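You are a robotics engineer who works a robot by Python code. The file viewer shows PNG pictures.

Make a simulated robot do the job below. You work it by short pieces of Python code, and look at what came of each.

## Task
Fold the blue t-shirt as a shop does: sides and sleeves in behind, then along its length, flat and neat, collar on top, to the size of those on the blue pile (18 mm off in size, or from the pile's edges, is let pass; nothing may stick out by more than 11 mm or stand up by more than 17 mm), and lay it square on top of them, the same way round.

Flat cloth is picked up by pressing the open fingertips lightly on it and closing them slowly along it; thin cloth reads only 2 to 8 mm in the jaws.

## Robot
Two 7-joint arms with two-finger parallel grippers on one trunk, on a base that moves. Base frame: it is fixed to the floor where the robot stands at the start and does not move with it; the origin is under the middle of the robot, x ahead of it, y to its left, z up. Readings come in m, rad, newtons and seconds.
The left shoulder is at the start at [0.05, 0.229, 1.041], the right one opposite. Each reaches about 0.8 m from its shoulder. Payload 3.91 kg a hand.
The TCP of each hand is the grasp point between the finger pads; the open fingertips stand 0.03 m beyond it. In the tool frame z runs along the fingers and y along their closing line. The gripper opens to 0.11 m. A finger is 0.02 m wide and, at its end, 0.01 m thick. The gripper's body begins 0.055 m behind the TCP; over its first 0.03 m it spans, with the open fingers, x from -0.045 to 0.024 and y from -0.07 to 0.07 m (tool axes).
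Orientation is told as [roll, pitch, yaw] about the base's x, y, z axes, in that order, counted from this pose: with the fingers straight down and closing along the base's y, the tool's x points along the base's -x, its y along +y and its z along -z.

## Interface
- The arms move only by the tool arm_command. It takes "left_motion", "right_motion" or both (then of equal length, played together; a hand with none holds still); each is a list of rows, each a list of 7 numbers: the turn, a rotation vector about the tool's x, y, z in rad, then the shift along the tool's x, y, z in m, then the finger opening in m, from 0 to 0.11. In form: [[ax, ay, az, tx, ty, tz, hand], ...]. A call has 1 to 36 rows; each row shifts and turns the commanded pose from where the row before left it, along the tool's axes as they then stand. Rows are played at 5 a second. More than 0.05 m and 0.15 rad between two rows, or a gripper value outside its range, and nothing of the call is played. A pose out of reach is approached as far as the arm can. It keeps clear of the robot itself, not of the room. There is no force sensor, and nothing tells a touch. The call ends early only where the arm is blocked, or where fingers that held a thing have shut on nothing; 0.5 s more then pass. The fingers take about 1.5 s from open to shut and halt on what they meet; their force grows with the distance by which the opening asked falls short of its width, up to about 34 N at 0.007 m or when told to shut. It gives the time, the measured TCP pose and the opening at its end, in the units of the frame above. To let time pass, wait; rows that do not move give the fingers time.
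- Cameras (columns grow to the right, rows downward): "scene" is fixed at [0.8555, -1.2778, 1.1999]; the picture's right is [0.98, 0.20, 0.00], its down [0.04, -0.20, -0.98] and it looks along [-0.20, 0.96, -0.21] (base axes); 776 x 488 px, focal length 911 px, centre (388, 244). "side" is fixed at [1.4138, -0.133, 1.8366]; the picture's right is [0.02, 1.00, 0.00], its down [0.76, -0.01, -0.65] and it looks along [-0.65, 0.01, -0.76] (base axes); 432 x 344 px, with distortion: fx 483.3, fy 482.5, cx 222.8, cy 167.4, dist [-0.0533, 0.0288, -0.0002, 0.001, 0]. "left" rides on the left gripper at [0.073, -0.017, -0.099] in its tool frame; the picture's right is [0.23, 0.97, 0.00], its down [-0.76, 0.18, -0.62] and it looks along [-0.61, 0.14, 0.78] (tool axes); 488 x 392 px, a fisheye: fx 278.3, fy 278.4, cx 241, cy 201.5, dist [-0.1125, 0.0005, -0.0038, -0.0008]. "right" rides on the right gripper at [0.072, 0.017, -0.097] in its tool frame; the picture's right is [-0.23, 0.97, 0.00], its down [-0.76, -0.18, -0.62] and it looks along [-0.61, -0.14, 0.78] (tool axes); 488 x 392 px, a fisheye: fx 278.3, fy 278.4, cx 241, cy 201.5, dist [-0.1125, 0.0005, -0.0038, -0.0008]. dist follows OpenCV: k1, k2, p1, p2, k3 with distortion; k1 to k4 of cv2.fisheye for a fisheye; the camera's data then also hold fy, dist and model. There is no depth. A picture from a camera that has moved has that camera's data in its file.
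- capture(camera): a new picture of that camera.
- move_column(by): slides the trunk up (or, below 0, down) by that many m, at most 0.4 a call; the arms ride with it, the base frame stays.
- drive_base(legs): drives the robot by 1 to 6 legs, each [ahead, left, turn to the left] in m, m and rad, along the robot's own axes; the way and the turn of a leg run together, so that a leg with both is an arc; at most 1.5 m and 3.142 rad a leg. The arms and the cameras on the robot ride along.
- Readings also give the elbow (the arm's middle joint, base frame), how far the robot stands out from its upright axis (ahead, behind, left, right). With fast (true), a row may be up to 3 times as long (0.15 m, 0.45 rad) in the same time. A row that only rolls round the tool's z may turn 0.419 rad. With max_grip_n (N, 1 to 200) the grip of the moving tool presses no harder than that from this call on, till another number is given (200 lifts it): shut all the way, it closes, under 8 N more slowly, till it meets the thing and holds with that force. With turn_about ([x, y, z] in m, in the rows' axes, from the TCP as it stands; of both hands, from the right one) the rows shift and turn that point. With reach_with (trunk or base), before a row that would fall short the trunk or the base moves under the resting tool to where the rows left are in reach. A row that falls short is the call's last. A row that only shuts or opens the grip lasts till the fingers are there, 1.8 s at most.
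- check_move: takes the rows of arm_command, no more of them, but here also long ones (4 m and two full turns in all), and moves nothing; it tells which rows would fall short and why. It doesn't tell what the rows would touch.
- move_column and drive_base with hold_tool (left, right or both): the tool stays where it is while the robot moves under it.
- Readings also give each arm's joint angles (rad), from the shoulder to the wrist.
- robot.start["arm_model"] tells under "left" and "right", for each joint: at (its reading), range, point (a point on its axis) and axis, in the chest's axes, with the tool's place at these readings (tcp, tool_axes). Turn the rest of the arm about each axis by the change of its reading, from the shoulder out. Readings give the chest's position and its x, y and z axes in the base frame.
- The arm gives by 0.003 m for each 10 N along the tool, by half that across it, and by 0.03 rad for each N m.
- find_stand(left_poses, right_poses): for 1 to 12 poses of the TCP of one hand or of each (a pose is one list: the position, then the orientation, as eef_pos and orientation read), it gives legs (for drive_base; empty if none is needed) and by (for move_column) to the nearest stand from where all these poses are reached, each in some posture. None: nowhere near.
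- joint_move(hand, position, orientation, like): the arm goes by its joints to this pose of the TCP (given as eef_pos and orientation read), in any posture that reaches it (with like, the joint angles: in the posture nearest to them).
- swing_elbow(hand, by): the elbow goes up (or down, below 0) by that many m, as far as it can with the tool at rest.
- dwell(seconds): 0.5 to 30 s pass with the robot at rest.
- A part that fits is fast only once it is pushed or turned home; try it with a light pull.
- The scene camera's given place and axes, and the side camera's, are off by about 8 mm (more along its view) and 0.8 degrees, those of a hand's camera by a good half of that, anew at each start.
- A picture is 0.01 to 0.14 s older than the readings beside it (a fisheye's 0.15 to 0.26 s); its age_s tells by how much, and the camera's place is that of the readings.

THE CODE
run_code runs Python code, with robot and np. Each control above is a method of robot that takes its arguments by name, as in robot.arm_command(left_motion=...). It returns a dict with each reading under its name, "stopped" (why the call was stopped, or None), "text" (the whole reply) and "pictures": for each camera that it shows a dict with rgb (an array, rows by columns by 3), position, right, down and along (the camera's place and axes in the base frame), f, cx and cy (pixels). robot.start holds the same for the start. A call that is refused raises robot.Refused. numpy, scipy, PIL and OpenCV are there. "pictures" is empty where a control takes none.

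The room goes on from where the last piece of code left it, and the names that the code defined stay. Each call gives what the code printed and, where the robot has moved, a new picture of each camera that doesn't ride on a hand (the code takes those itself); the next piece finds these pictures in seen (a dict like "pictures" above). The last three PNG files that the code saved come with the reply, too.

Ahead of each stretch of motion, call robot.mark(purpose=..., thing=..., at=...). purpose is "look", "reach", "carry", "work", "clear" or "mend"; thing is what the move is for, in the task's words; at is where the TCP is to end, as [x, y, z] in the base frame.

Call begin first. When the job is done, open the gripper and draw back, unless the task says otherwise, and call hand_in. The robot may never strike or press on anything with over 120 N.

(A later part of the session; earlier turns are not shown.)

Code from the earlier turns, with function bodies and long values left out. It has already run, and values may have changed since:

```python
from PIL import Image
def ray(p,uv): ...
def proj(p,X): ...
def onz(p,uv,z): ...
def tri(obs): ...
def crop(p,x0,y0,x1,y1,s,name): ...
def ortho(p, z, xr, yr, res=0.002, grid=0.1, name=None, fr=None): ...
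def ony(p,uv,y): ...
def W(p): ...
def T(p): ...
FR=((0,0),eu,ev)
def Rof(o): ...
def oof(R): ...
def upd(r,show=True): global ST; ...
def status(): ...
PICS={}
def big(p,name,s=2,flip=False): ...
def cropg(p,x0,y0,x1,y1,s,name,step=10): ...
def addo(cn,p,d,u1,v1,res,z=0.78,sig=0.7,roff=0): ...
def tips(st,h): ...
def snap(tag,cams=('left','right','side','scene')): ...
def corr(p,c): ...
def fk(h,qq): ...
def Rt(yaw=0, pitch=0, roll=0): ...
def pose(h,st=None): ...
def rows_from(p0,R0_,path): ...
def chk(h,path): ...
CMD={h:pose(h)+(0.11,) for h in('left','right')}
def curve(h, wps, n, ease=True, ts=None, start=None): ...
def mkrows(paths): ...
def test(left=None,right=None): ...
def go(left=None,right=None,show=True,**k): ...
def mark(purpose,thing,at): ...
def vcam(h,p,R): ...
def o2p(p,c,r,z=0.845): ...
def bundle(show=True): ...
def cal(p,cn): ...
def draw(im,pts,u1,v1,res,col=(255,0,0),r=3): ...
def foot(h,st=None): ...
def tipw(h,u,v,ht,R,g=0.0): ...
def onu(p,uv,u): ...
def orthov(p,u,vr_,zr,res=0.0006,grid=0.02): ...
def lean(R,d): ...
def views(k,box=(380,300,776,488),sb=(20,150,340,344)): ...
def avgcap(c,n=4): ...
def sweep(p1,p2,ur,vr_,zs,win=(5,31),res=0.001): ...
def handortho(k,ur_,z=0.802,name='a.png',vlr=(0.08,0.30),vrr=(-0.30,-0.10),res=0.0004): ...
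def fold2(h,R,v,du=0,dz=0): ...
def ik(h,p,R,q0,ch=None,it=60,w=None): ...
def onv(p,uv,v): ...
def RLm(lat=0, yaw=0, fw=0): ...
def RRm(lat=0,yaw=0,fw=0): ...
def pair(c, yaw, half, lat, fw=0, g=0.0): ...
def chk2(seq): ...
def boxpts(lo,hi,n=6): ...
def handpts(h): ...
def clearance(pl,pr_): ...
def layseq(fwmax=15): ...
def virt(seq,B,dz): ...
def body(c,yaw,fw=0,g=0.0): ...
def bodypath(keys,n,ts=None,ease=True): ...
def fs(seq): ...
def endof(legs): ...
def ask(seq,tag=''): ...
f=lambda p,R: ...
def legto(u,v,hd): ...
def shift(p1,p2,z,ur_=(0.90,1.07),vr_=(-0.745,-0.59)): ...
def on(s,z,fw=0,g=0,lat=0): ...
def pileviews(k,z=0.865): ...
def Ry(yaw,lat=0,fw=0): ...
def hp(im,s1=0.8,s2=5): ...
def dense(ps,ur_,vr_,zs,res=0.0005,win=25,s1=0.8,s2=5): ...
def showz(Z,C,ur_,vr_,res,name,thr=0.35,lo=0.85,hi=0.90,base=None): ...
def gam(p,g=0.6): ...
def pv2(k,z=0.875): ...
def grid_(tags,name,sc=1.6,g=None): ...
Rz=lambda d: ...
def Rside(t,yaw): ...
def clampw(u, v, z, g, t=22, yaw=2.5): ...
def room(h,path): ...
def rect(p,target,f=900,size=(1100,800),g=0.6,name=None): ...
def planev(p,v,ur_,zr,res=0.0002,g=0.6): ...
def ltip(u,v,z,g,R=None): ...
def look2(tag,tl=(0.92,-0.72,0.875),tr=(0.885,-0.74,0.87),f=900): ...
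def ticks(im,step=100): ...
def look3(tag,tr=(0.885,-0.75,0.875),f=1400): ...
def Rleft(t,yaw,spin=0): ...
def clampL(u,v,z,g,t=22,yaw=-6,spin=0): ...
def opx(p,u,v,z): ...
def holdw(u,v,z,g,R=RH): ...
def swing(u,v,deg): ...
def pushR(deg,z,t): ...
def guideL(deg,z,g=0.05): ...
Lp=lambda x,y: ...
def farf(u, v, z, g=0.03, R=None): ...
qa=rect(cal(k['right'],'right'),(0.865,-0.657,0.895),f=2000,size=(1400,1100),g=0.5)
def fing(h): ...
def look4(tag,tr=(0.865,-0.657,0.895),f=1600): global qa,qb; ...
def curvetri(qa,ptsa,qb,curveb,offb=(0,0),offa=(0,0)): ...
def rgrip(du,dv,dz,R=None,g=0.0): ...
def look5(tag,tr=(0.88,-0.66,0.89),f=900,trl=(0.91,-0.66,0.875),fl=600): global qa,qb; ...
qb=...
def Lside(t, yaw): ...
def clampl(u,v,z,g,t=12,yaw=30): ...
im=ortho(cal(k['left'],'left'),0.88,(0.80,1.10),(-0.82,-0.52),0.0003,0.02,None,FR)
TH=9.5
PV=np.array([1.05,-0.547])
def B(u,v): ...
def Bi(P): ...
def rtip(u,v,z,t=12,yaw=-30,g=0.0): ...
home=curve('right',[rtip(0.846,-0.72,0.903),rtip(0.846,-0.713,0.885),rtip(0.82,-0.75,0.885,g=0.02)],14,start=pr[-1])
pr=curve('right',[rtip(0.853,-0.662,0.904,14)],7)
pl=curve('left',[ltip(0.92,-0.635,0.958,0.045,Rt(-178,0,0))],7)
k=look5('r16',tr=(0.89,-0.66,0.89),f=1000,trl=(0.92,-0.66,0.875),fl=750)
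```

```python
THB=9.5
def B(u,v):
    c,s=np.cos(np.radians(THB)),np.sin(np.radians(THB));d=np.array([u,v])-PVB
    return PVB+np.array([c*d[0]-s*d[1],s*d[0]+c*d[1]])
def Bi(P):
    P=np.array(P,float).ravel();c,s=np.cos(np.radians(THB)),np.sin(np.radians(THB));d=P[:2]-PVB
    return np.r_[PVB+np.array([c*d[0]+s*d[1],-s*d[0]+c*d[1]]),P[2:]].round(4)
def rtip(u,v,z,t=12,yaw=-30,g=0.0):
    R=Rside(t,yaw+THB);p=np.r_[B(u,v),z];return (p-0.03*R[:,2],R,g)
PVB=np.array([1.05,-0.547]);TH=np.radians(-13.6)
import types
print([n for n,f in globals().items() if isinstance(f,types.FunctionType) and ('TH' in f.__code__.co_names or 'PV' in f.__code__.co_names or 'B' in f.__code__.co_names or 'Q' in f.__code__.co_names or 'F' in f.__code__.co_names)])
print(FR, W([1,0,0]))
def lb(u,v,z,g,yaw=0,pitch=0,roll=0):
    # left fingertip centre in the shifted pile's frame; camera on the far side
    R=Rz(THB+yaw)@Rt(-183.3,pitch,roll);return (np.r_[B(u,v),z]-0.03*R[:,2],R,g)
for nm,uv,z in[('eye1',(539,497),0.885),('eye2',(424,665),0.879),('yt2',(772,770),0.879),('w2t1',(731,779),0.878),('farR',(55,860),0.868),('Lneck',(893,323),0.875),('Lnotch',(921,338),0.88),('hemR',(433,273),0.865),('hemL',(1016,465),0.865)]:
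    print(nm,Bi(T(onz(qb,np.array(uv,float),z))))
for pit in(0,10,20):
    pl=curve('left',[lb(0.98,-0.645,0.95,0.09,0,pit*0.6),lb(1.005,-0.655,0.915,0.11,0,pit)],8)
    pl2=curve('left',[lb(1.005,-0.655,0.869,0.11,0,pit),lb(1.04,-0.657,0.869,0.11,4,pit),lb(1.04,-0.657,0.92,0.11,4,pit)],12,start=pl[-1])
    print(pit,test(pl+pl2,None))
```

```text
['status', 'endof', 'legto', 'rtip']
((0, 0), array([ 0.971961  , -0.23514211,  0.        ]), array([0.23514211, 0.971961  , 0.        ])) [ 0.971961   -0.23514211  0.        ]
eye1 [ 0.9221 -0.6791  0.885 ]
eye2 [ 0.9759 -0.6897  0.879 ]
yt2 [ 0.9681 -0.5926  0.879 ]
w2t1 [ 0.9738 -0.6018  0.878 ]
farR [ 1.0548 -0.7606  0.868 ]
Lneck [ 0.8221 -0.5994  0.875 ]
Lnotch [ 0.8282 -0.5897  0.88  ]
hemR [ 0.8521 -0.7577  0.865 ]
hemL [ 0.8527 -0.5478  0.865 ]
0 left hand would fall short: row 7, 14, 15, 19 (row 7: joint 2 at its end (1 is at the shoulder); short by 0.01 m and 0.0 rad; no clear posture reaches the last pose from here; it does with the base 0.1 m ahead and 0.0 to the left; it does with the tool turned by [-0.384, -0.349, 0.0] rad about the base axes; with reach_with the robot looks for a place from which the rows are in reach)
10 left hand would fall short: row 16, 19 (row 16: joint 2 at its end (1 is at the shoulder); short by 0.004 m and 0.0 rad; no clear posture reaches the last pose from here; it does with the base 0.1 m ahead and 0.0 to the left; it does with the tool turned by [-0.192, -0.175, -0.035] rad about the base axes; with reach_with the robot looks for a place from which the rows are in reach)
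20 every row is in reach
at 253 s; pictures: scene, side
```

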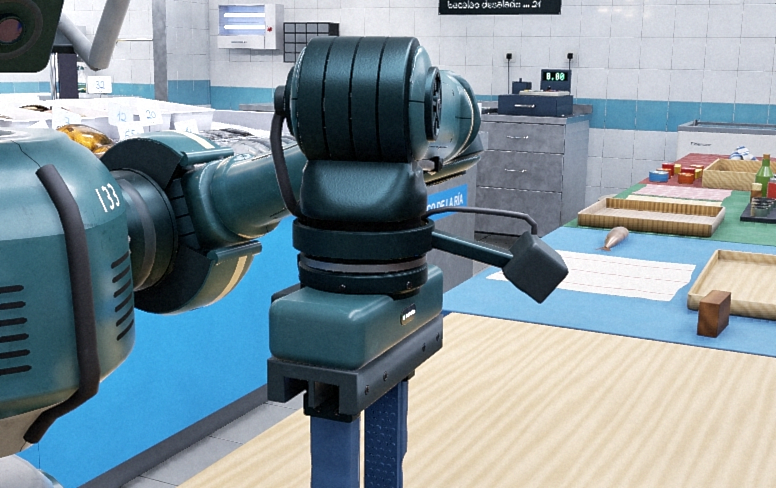

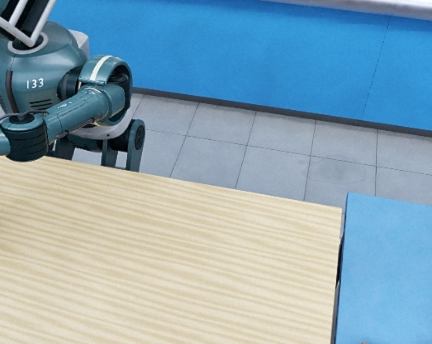

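```python
def lb(u,v,z,g,yaw=0,pitch=0,roll=0):
    R=Rz(THB-3.3+yaw)@Rt(-180,pitch,roll);return (np.r_[B(u,v),z]-0.03*R[:,2],R,g)
pl=curve('left',[lb(0.965,-0.635,0.952,0.09,-1,12),lb(1.003,-0.655,0.905,0.11,-2,20)],9)
t=test(pl,None);print(t,clearance(pl,[CMD['right']]*9))
mark('mend','blue t-shirt',pl[-1][0])
go(pl,None)
k=look5('r17',tr=(0.93,-0.66,0.89),f=1000,trl=(0.99,-0.655,0.875),fl=650)
print(T(qb['position']))
```

```text
every row is in reach [0.033, 0.047, 0.062, 0.076, 0.085, 0.08, 0.073, 0.068, 0.067]
t 255.1 stopped None base [ 0.4772 -0.5189] -0.0726 chest [ 0.474  -0.5155  1.041 ]
  left [ 1.0113 -0.6619  0.9323] [  -0.2   20.1 -175.8] grip 0.1076 q [1.857, -0.201, -1.789, 0.977, -1.525, 1.417, 1.321] elb [ 0.824 -0.393  1.122]
  right [ 0.8643 -0.72    0.9114] [ 76.1  -0.1 -20.6] grip 0.0025 q [1.805, 1.372, -2.124, 2.103, -0.094, 0.529, 2.955] elb [ 0.562 -1.053  1.049]
  err left [ 0.1  0.2 -0.9] mm [ 0.22 -0.09  0.05]
["left joints allow a turn about the tool's z of: [4.189, -1.571]"]
[ 1.04289308 -0.64673819  1.0488133 ]
at 256 s; pictures: scene, side, a.png, b.png
```

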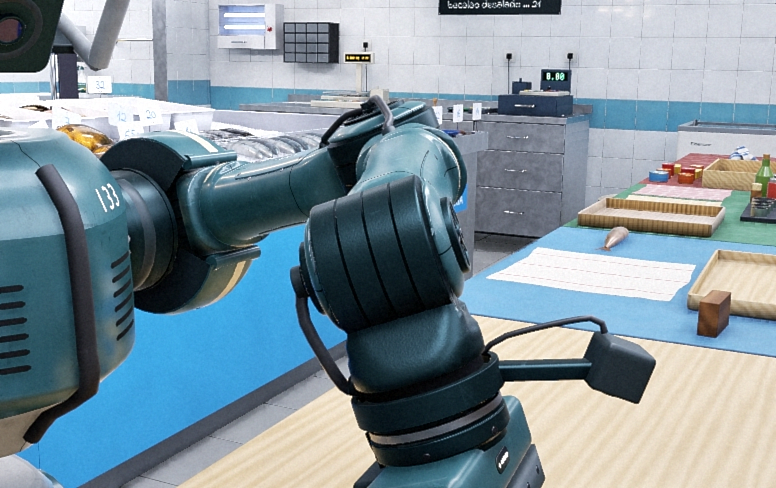

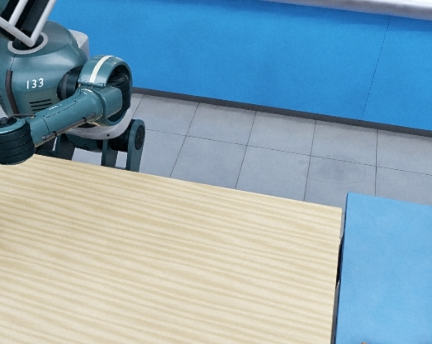

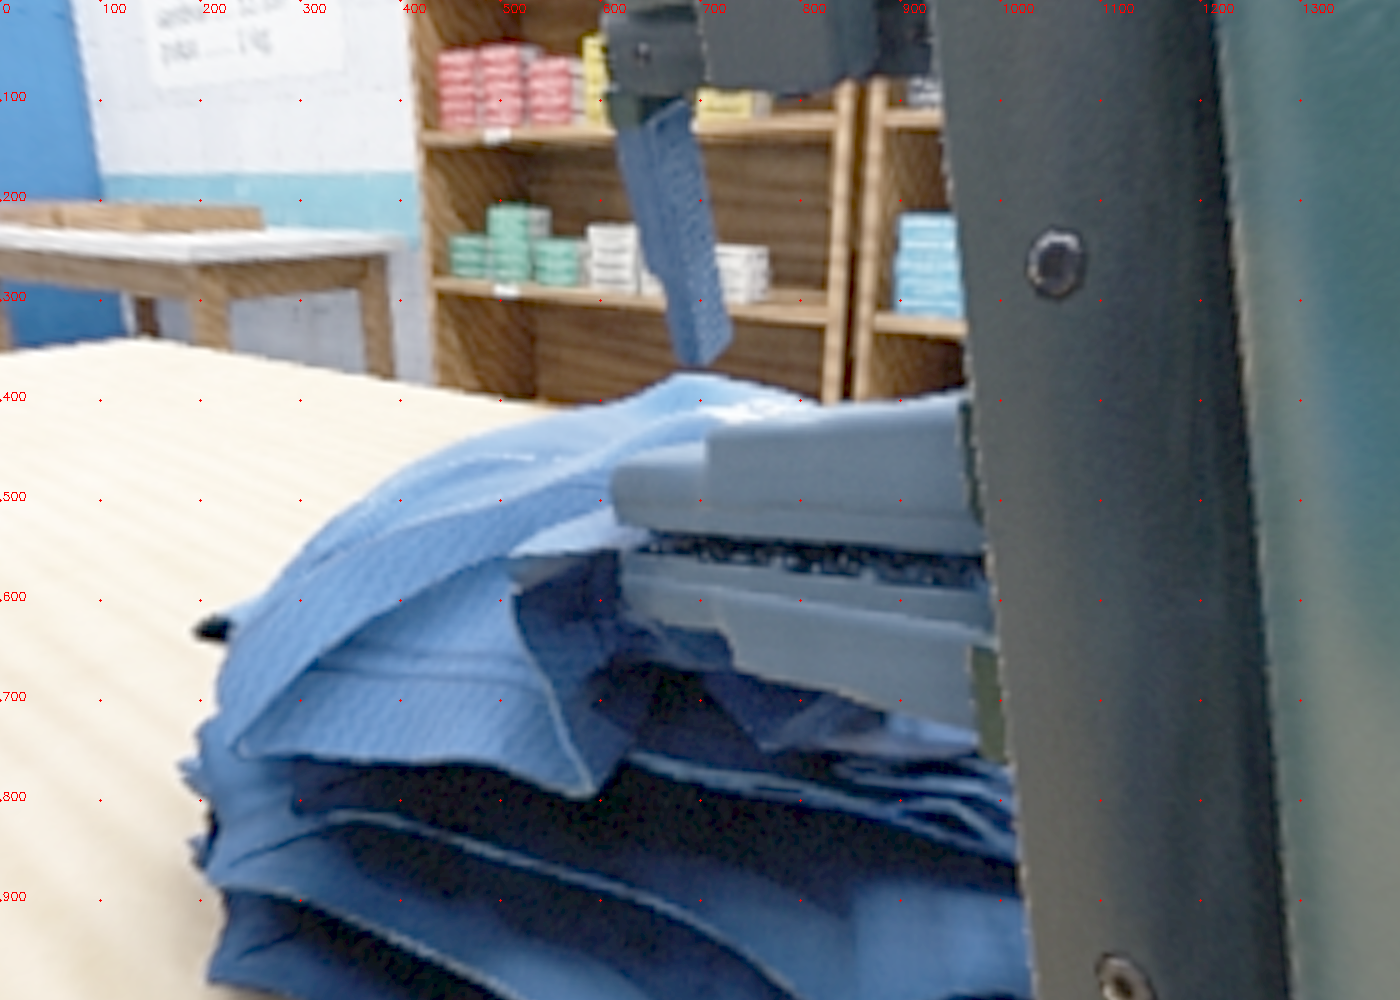

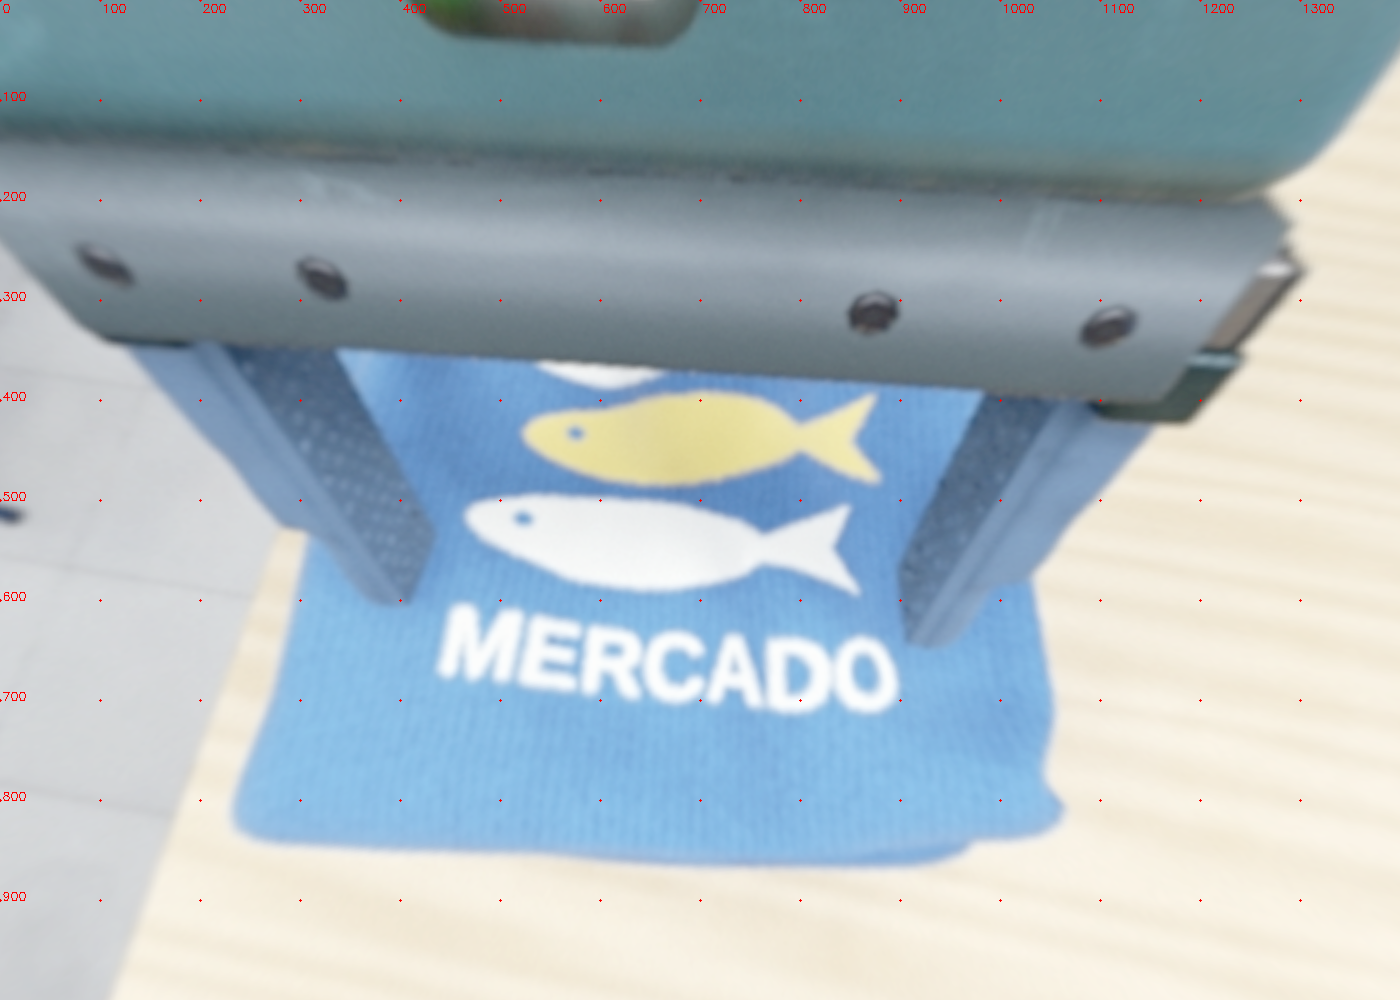

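```python
q16=PICS['r16']['qb'];q17=qb
for nm,a,b in[('eyeY',(512,594),(576,433)),('eye2',(424,665),(524,518)),('yt1',(800,677),(878,395)),('yt2',(772,770),(881,484)),('w2t1',(731,779),(851,505)),('w2t2',(701,882),(861,597)),('baseY',(702,700),(800,440)),('base2',(622,800),(762,550)),('M',(322,731),(455,603)),('M2',(276,799),(438,674))]:
    X,e=tri([(q16,a),(q17,b)]);print(nm,Bi(T(X)),e)
for nm,uv,z in[('farR',(240,825),0.868),('f1',(300,843),0.868),('f2',(550,852),0.868),('f3',(780,855),0.868),('f4',(970,840),0.868),('farL',(1055,825),0.868),('pile',(800,866),0.85),('pile2',(930,864),0.85),('pile3',(965,850),0.85),('L',(1055,710),0.872),('L2',(1033,590),0.872),('R',(272,705),0.868),('R2',(305,550),0.868)]:
    print(nm,Bi(T(onz(q17,np.array(uv,float),z))))
```

```text
eyeY [ 0.9473 -0.6814  0.8629] [array([-0.5, -0.6]), array([0.7, 0.4])]
eye2 [ 0.9757 -0.6944  0.8677] [array([-0.4, -0.4]), array([0.6, 0.3])]
yt1 [ 0.9435 -0.5928  0.8802] [array([1. , 1.5]), array([-1.4, -0.9])]
yt2 [ 0.9679 -0.592   0.8725] [array([0.4, 0.7]), array([-0.6, -0.4])]
w2t1 [ 0.974  -0.6013  0.8728] [array([0.9, 1.5]), array([-1.3, -0.9])]
w2t2 [ 0.9999 -0.6002  0.8712] [array([0.6, 1.2]), array([-1. , -0.7])]
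baseY [ 0.9582 -0.6158  0.8822] [array([-0.2, -0.3]), array([0.3, 0.2])]
base2 [ 0.9882 -0.6267  0.8773] [array([-0.9, -1.5]), array([1.4, 0.9])]
M [ 1.0011 -0.7092  0.8745] [array([-0.8, -0.7]), array([1. , 0.4])]
M2 [ 1.0196 -0.7106  0.877 ] [array([-1.4, -1.3]), array([1.9, 0.7])]
farR [ 1.0554 -0.7605  0.868 ]
f1 [ 1.0596 -0.7447  0.868 ]
f2 [ 1.0623 -0.682   0.868 ]
f3 [ 1.0636 -0.6247  0.868 ]
f4 [ 1.0608 -0.5769  0.868 ]
farL [ 1.0576 -0.555   0.868 ]
pile [ 1.07   -0.6174  0.85  ]
pile2 [ 1.0699 -0.5819  0.85  ]
pile3 [ 1.0666 -0.5719  0.85  ]
L [ 1.03   -0.5523  0.872 ]
L2 [ 0.9988 -0.553   0.872 ]
R [ 1.0265 -0.7578  0.868 ]
R2 [ 0.9845 -0.7561  0.868 ]
at 256 s; pictures: none, as the robot has not moved
```

```python
pl=curve('left',[lb(1.003,-0.655,0.8725,0.11,-2,20)],5)
pl+=curve('left',[lb(1.025,-0.656,0.8722,0.11,-2,20)],6,start=pl[-1])
print(test(pl,None))
mark('mend','blue t-shirt',pl[-1][0])
go(pl,None)
k=look5('r18',tr=(0.93,-0.66,0.89),f=1000,trl=(1.01,-0.655,0.875),fl=600)
```

```text
every row is in reach
t 258.3 stopped None base [ 0.4772 -0.5189] -0.0726 chest [ 0.4738 -0.5155  1.041 ]
  left [ 1.0333 -0.6593  0.9001] [  -0.2   20.  -175.8] grip 0.1076 q [1.784, -0.227, -1.822, 0.878, -1.553, 1.367, 1.26] elb [ 0.826 -0.401  1.099]
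  right [ 0.8643 -0.7201  0.9114] [ 76.1  -0.1 -20.6] grip 0.0025 q [1.805, 1.372, -2.124, 2.103, -0.094, 0.529, 2.955] elb [ 0.562 -1.053  1.049]
  err left [ 0.2  0.1 -0.3] mm [0.21 0.02 0.05]
["left joints allow a turn about the tool's z of: [4.189, -1.745]"]
at 262 s; pictures: scene, side, a.png, b.png
```

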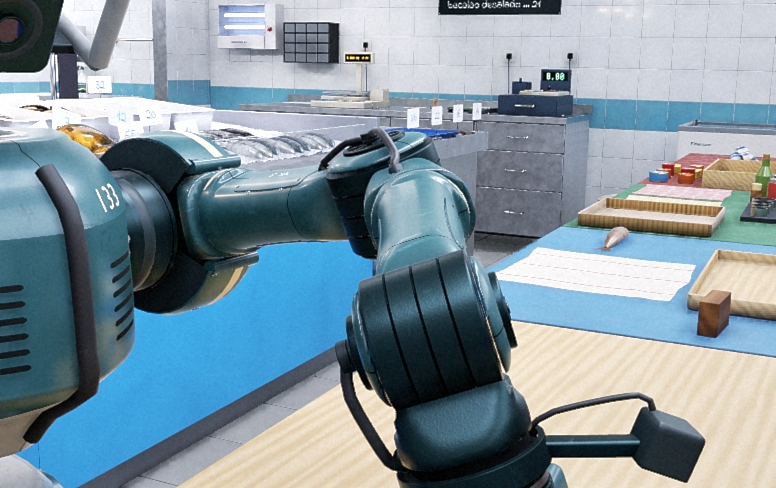

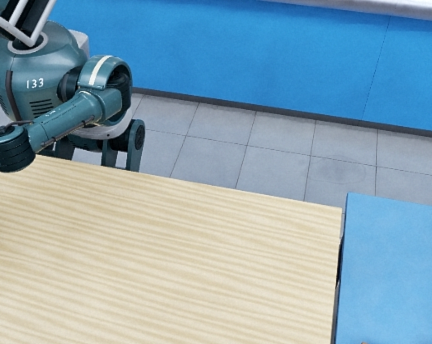

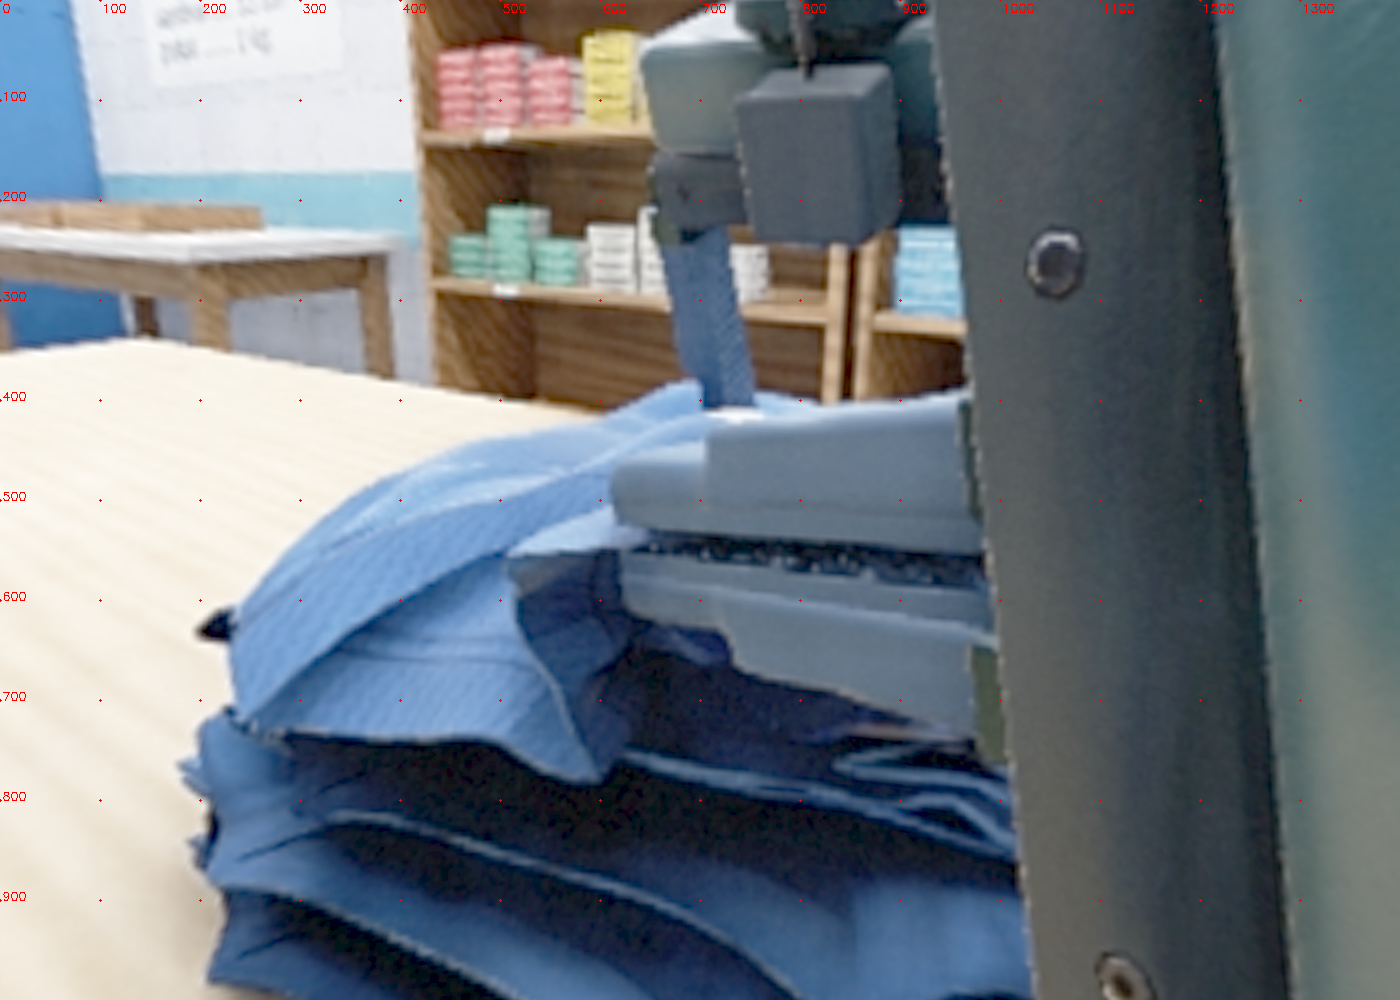

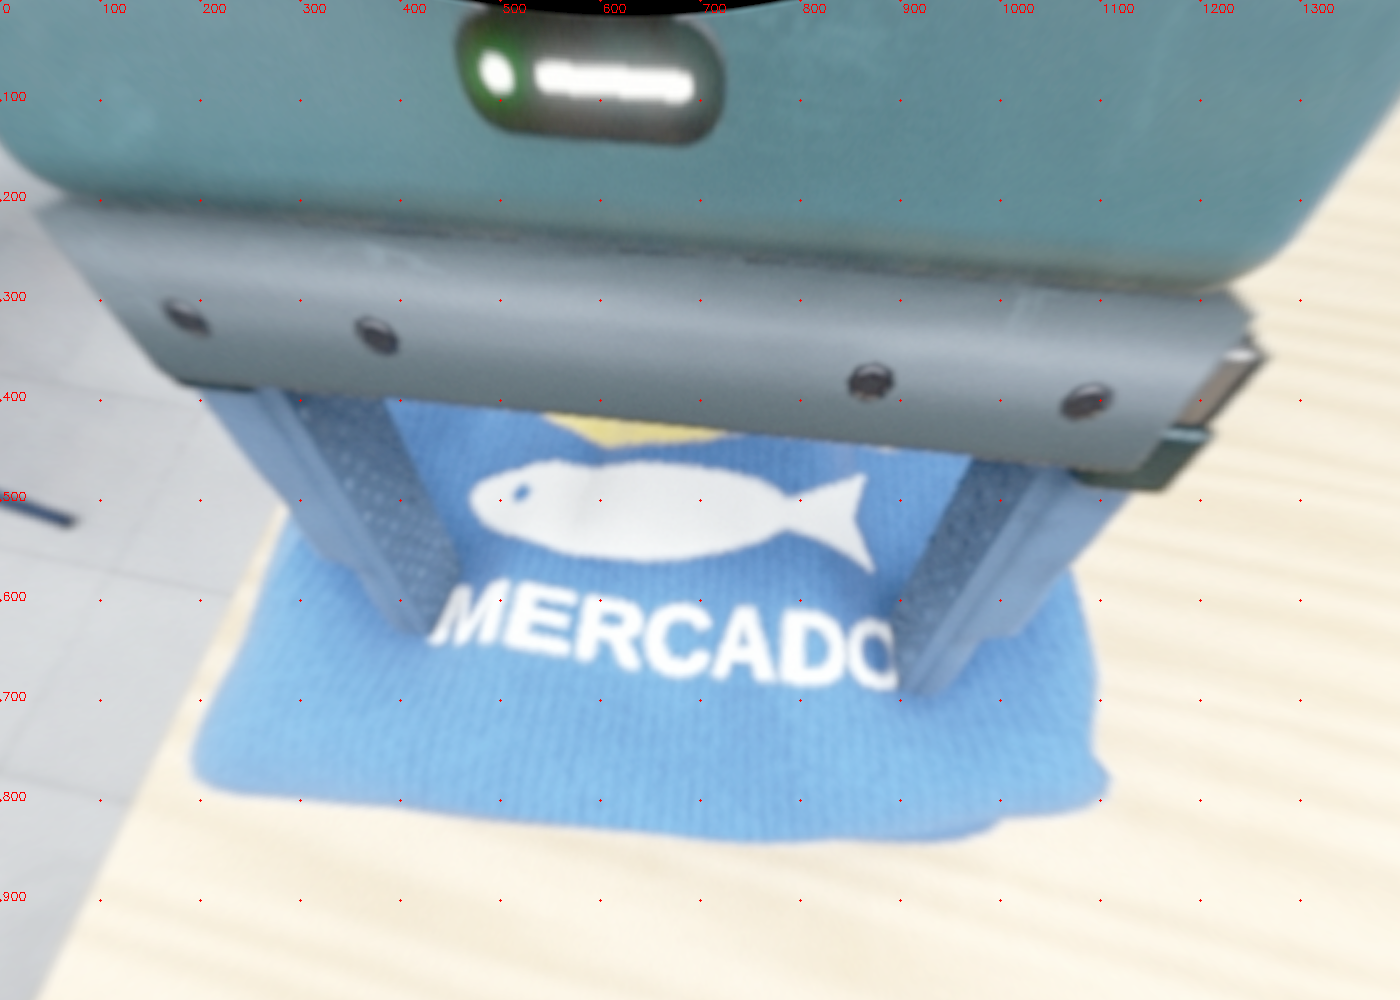

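```python
q18=qb
for nm,uv,z in[('eye2',(521,492),0.872),('w2t1',(866,474),0.876),('w2t2',(875,574),0.873),('base2',(786,510),0.878),('farR',(198,775),0.868),('f1',(260,796),0.868),('f2',(550,823),0.868),('f3',(760,842),0.868),('f4',(1000,817),0.868),('farL',(1105,795),0.868),('farL',(1105,795),0.885),('pile2',(940,840),0.85),('L',(1098,690),0.872),('R',(240,650),0.868)]:
    print(nm,Bi(T(onz(q18,np.array(uv,float),z))))
for nm,uv in dict(peak=(695,380),l=(610,415),r=(790,396)).items():
    print(nm,[Bi(onu(qa,np.array(uv,float),u)) for u in(1.04,1.06,1.075)])
print('hump',[Bi(onu(qa,np.array((720,415),float),u)) for u in(0.91,0.93,0.95)])
```

```text
eye2 [ 0.9905 -0.6936  0.872 ]
w2t1 [ 0.9848 -0.6046  0.876 ]
w2t2 [ 1.0103 -0.6035  0.873 ]
base2 [ 0.996  -0.6256  0.878 ]
farR [ 1.0596 -0.7582  0.868 ]
f1 [ 1.0634 -0.743   0.868 ]
f2 [ 1.067  -0.6778  0.868 ]
f3 [ 1.0694 -0.6318  0.868 ]
f4 [ 1.0632 -0.579   0.868 ]
farL [ 1.0582 -0.5549  0.868 ]
farL [ 1.0571 -0.5653  0.885 ]
pile2 [ 1.0703 -0.5863  0.85  ]
L [ 1.0361 -0.5542  0.872 ]
R [ 1.032  -0.7573  0.868 ]
peak [array([ 1.0347, -0.5779,  0.8911]), array([ 1.0568, -0.5671,  0.8864]), array([ 1.0733, -0.559 ,  0.8829])]
l [array([ 1.0412, -0.5389,  0.8733]), array([ 1.0638, -0.5253,  0.8674]), array([ 1.0807, -0.5151,  0.863 ])]
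r [array([ 1.0283, -0.616 ,  0.89  ]), array([ 1.05  , -0.6079,  0.8852]), array([ 1.0662, -0.6018,  0.8817])]
hump [array([ 0.8902, -0.6539,  0.9154]), array([ 0.9121, -0.6438,  0.91  ]), array([ 0.9341, -0.6337,  0.9045])]
at 262 s; pictures: none, as the robot has not moved
```

```python
pl=curve('left',[lb(1.036,-0.656,0.872,0.11,-5,20)],4)
pl+=curve('left',[lb(1.035,-0.655,0.90,0.11,-5,20),lb(1.02,-0.64,0.93,0.09,-4,18)],6,start=pl[-1])
print(test(pl,None))
mark('mend','blue t-shirt',pl[-1][0])
go(pl,None)
k=look5('r19',tr=(0.90,-0.66,0.89),f=1200,trl=(1.01,-0.655,0.875),fl=650)
```

```text
every row is in reach
t 268.3 stopped None base [ 0.4772 -0.5189] -0.0726 chest [ 0.474  -0.5156  1.041 ]
  left [ 1.0263 -0.644   0.9589] [-1.000e-01  1.840e+01 -1.778e+02] grip 0.0902 q [1.881, -0.161, -1.749, 0.934, -1.489, 1.456, 1.197] elb [ 0.825 -0.382  1.13 ]
  right [ 0.8643 -0.72    0.9113] [ 76.1  -0.1 -20.6] grip 0.0025 q [1.805, 1.372, -2.124, 2.103, -0.094, 0.529, 2.955] elb [ 0.562 -1.053  1.049]
  err left [-0.2  0.   0.4] mm [ 0.12 -0.39 -0.  ]
["left joints allow a turn about the tool's z of: [4.189, -1.745]"]
at 272 s; pictures: scene, side, a.png, b.png
```

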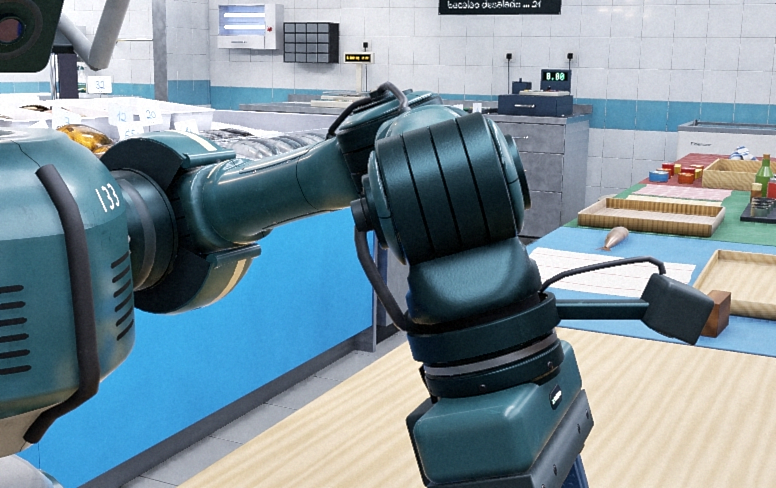

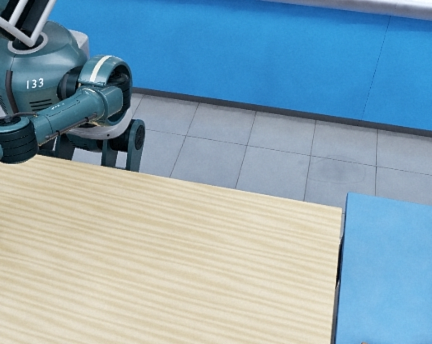

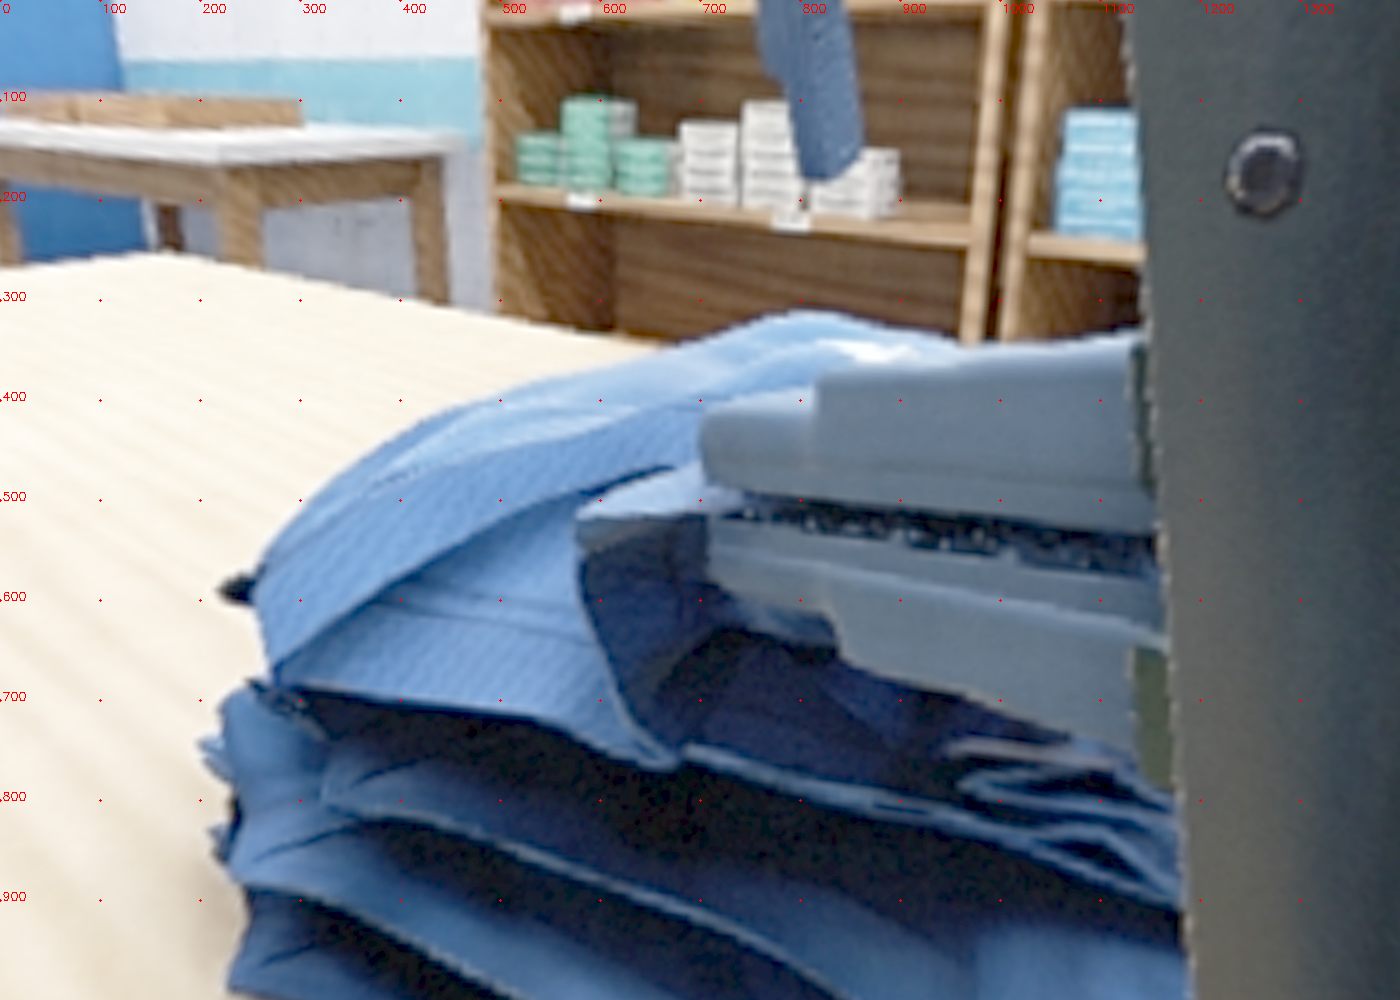

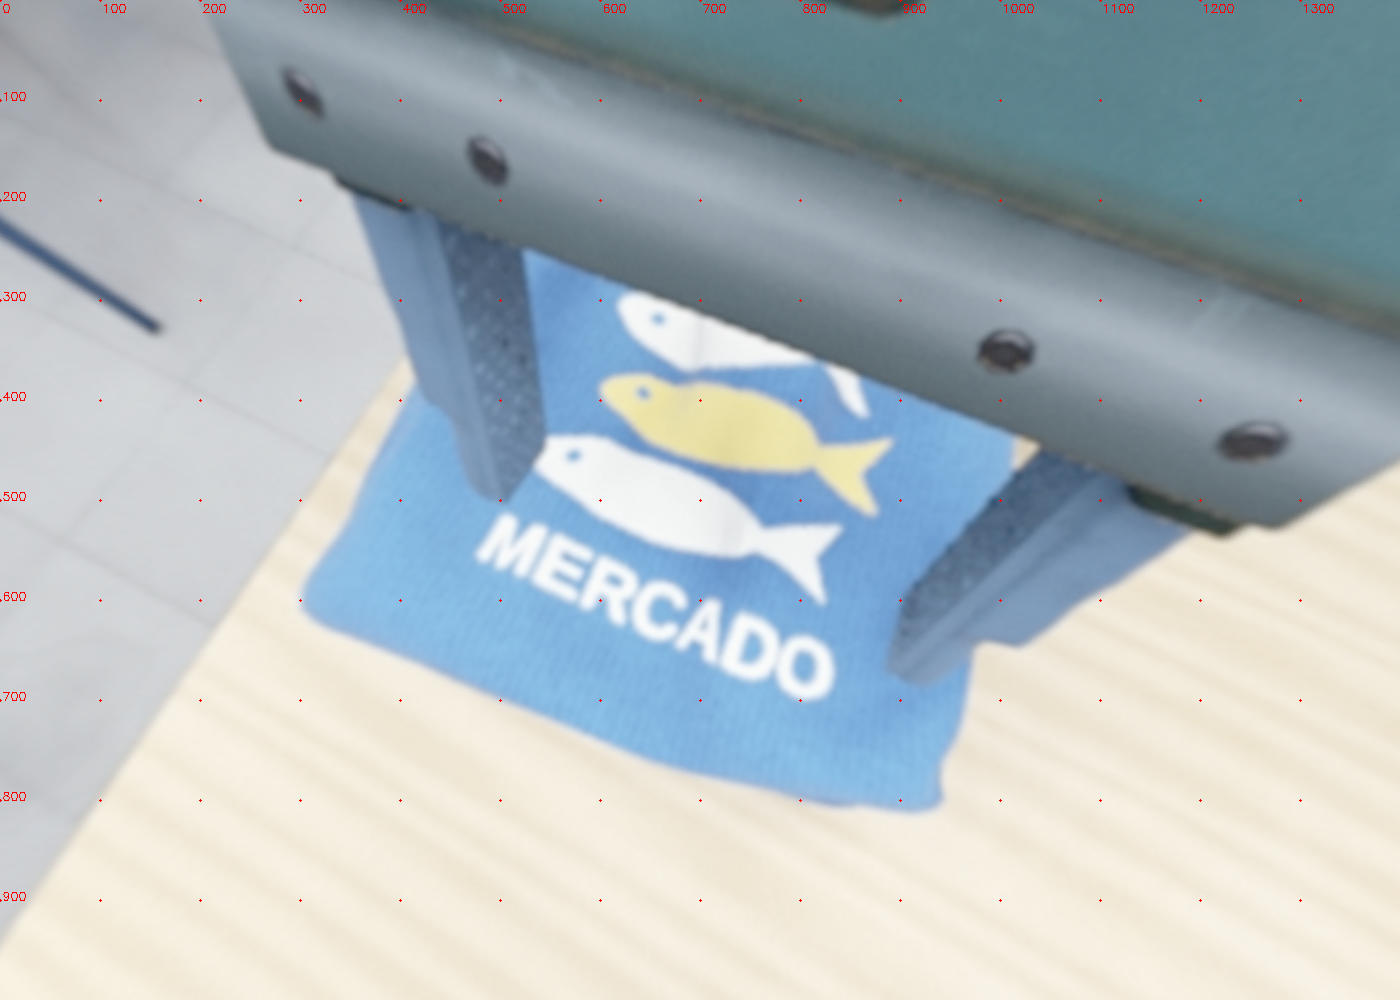

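```python
q19=qb
for nm,uv,z in[('eye1',(657,319),0.885),('eye2',(573,456),0.874),('w2t1',(843,524),0.876),('w2t2',(824,605),0.873),('M',(507,515),0.875),('M2',(476,553),0.876),('farR',(305,612),0.868),('f1',(400,657),0.868),('f2',(550,722),0.868),('f3',(670,768),0.868),('f4',(860,806),0.868),('farL',(938,805),0.872),('L',(968,700),0.872),('R',(350,520),0.868)]:
    print(nm,Bi(T(onz(q19,np.array(uv,float),z))))
print('Lneck',[Bi(T(onz(qa,np.array((277,675),float),z))) for z in(0.868,0.872,0.876)])
print('peak',[Bi(onu(qa,np.array((805,310),float),u)) for u in(1.04,1.06,1.075)])
pl=curve('left',[lb(0.93,-0.60,0.945,0.06,0,8),lb(0.86,-0.595,0.925,0.04,0,0),lb(0.84,-0.598,0.905,0.036,0,0)],12)
print(test(pl,None),clearance(pl,[CMD['right']]*12))
```

```text
eye1 [ 0.94   -0.6774  0.885 ]
eye2 [ 0.99   -0.6911  0.874 ]
w2t1 [ 0.9877 -0.6015  0.876 ]
w2t2 [ 1.0135 -0.6009  0.873 ]
M [ 1.015  -0.7041  0.875 ]
M2 [ 1.0293 -0.7085  0.876 ]
farR [ 1.0615 -0.7561  0.868 ]
f1 [ 1.0656 -0.7218  0.868 ]
f2 [ 1.0703 -0.6709  0.868 ]
f3 [ 1.0722 -0.6324  0.868 ]
f4 [ 1.0662 -0.5764  0.868 ]
farL [ 1.0593 -0.5562  0.872 ]
L [ 1.0285 -0.5531  0.872 ]
R [ 1.0301 -0.7554  0.868 ]
Lneck [array([ 0.832 , -0.5872,  0.868 ]), array([ 0.8271, -0.5936,  0.872 ]), array([ 0.8222, -0.6001,  0.876 ])]
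peak [array([ 1.0347, -0.578 ,  0.8919]), array([ 1.0568, -0.5672,  0.8873]), array([ 1.0733, -0.5591,  0.8838])]
every row is in reach [0.094, 0.09, 0.087, 0.082, 0.066, 0.05, 0.034, 0.02, 0.011, 0.011, 0.006, 0.01]
at 277 s; pictures: scene, side
```

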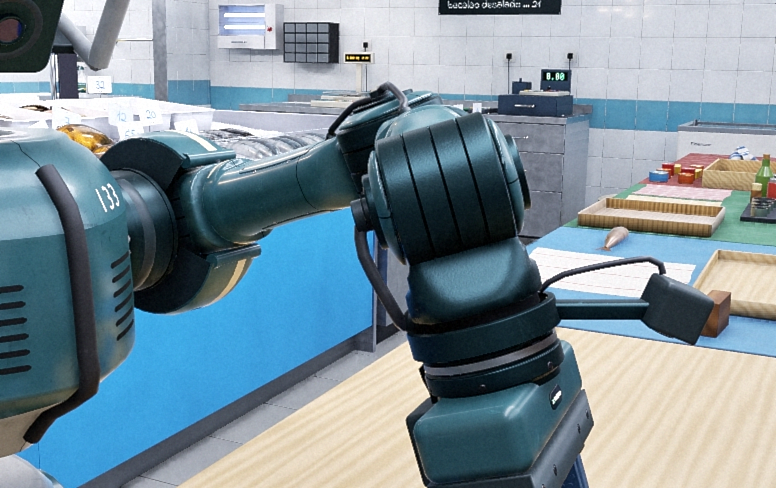

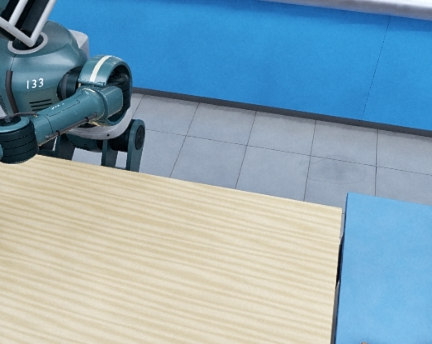

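```python
pl=curve('left',[lb(1.006,-0.654,0.895,0.11,-2,20),lb(1.004,-0.655,0.8707,0.11,-2,20)],7)
pl+=curve('left',[lb(1.018,-0.656,0.8705,0.11,-2,20)],5,start=pl[-1])
pr=[CMD['right']]*6+curve('right',[rtip(0.862,-0.672,0.91,14)],6)
print(test(pl,pr),min(clearance(pl,pr)))
mark('mend','blue t-shirt',pl[-1][0])
go(pl,pr)
k=look5('r20',tr=(0.90,-0.66,0.89),f=1200,trl=(1.01,-0.655,0.875),fl=600)
```

```text
every row is in reach 0.055
t 283.9 stopped None base [ 0.4772 -0.5189] -0.0726 chest [ 0.4738 -0.5155  1.041 ]
  left [ 1.0263 -0.6605  0.8992] [-1.000e-01  1.980e+01 -1.758e+02] grip 0.1081 q [1.787, -0.216, -1.819, 0.915, -1.557, 1.37, 1.288] elb [ 0.827 -0.399  1.1  ]
  right [ 0.8759 -0.7286  0.9172] [ 76.1  -0.1 -20.6] grip 0.0025 q [1.815, 1.358, -2.114, 2.056, -0.094, 0.567, 2.976] elb [ 0.566 -1.052  1.051]
  err left [0.1 0.  0.5] mm [0.09 0.24 0.07]
  err right [ 0.9  0.  -0.1] mm [ 0.04 -0.14 -0.11]
["left joints allow a turn about the tool's z of: [4.189, -1.571]", "right joints allow a turn about the tool's z of: [0.175, -6.283]"]
at 288 s; pictures: scene, side, a.png, b.png
```

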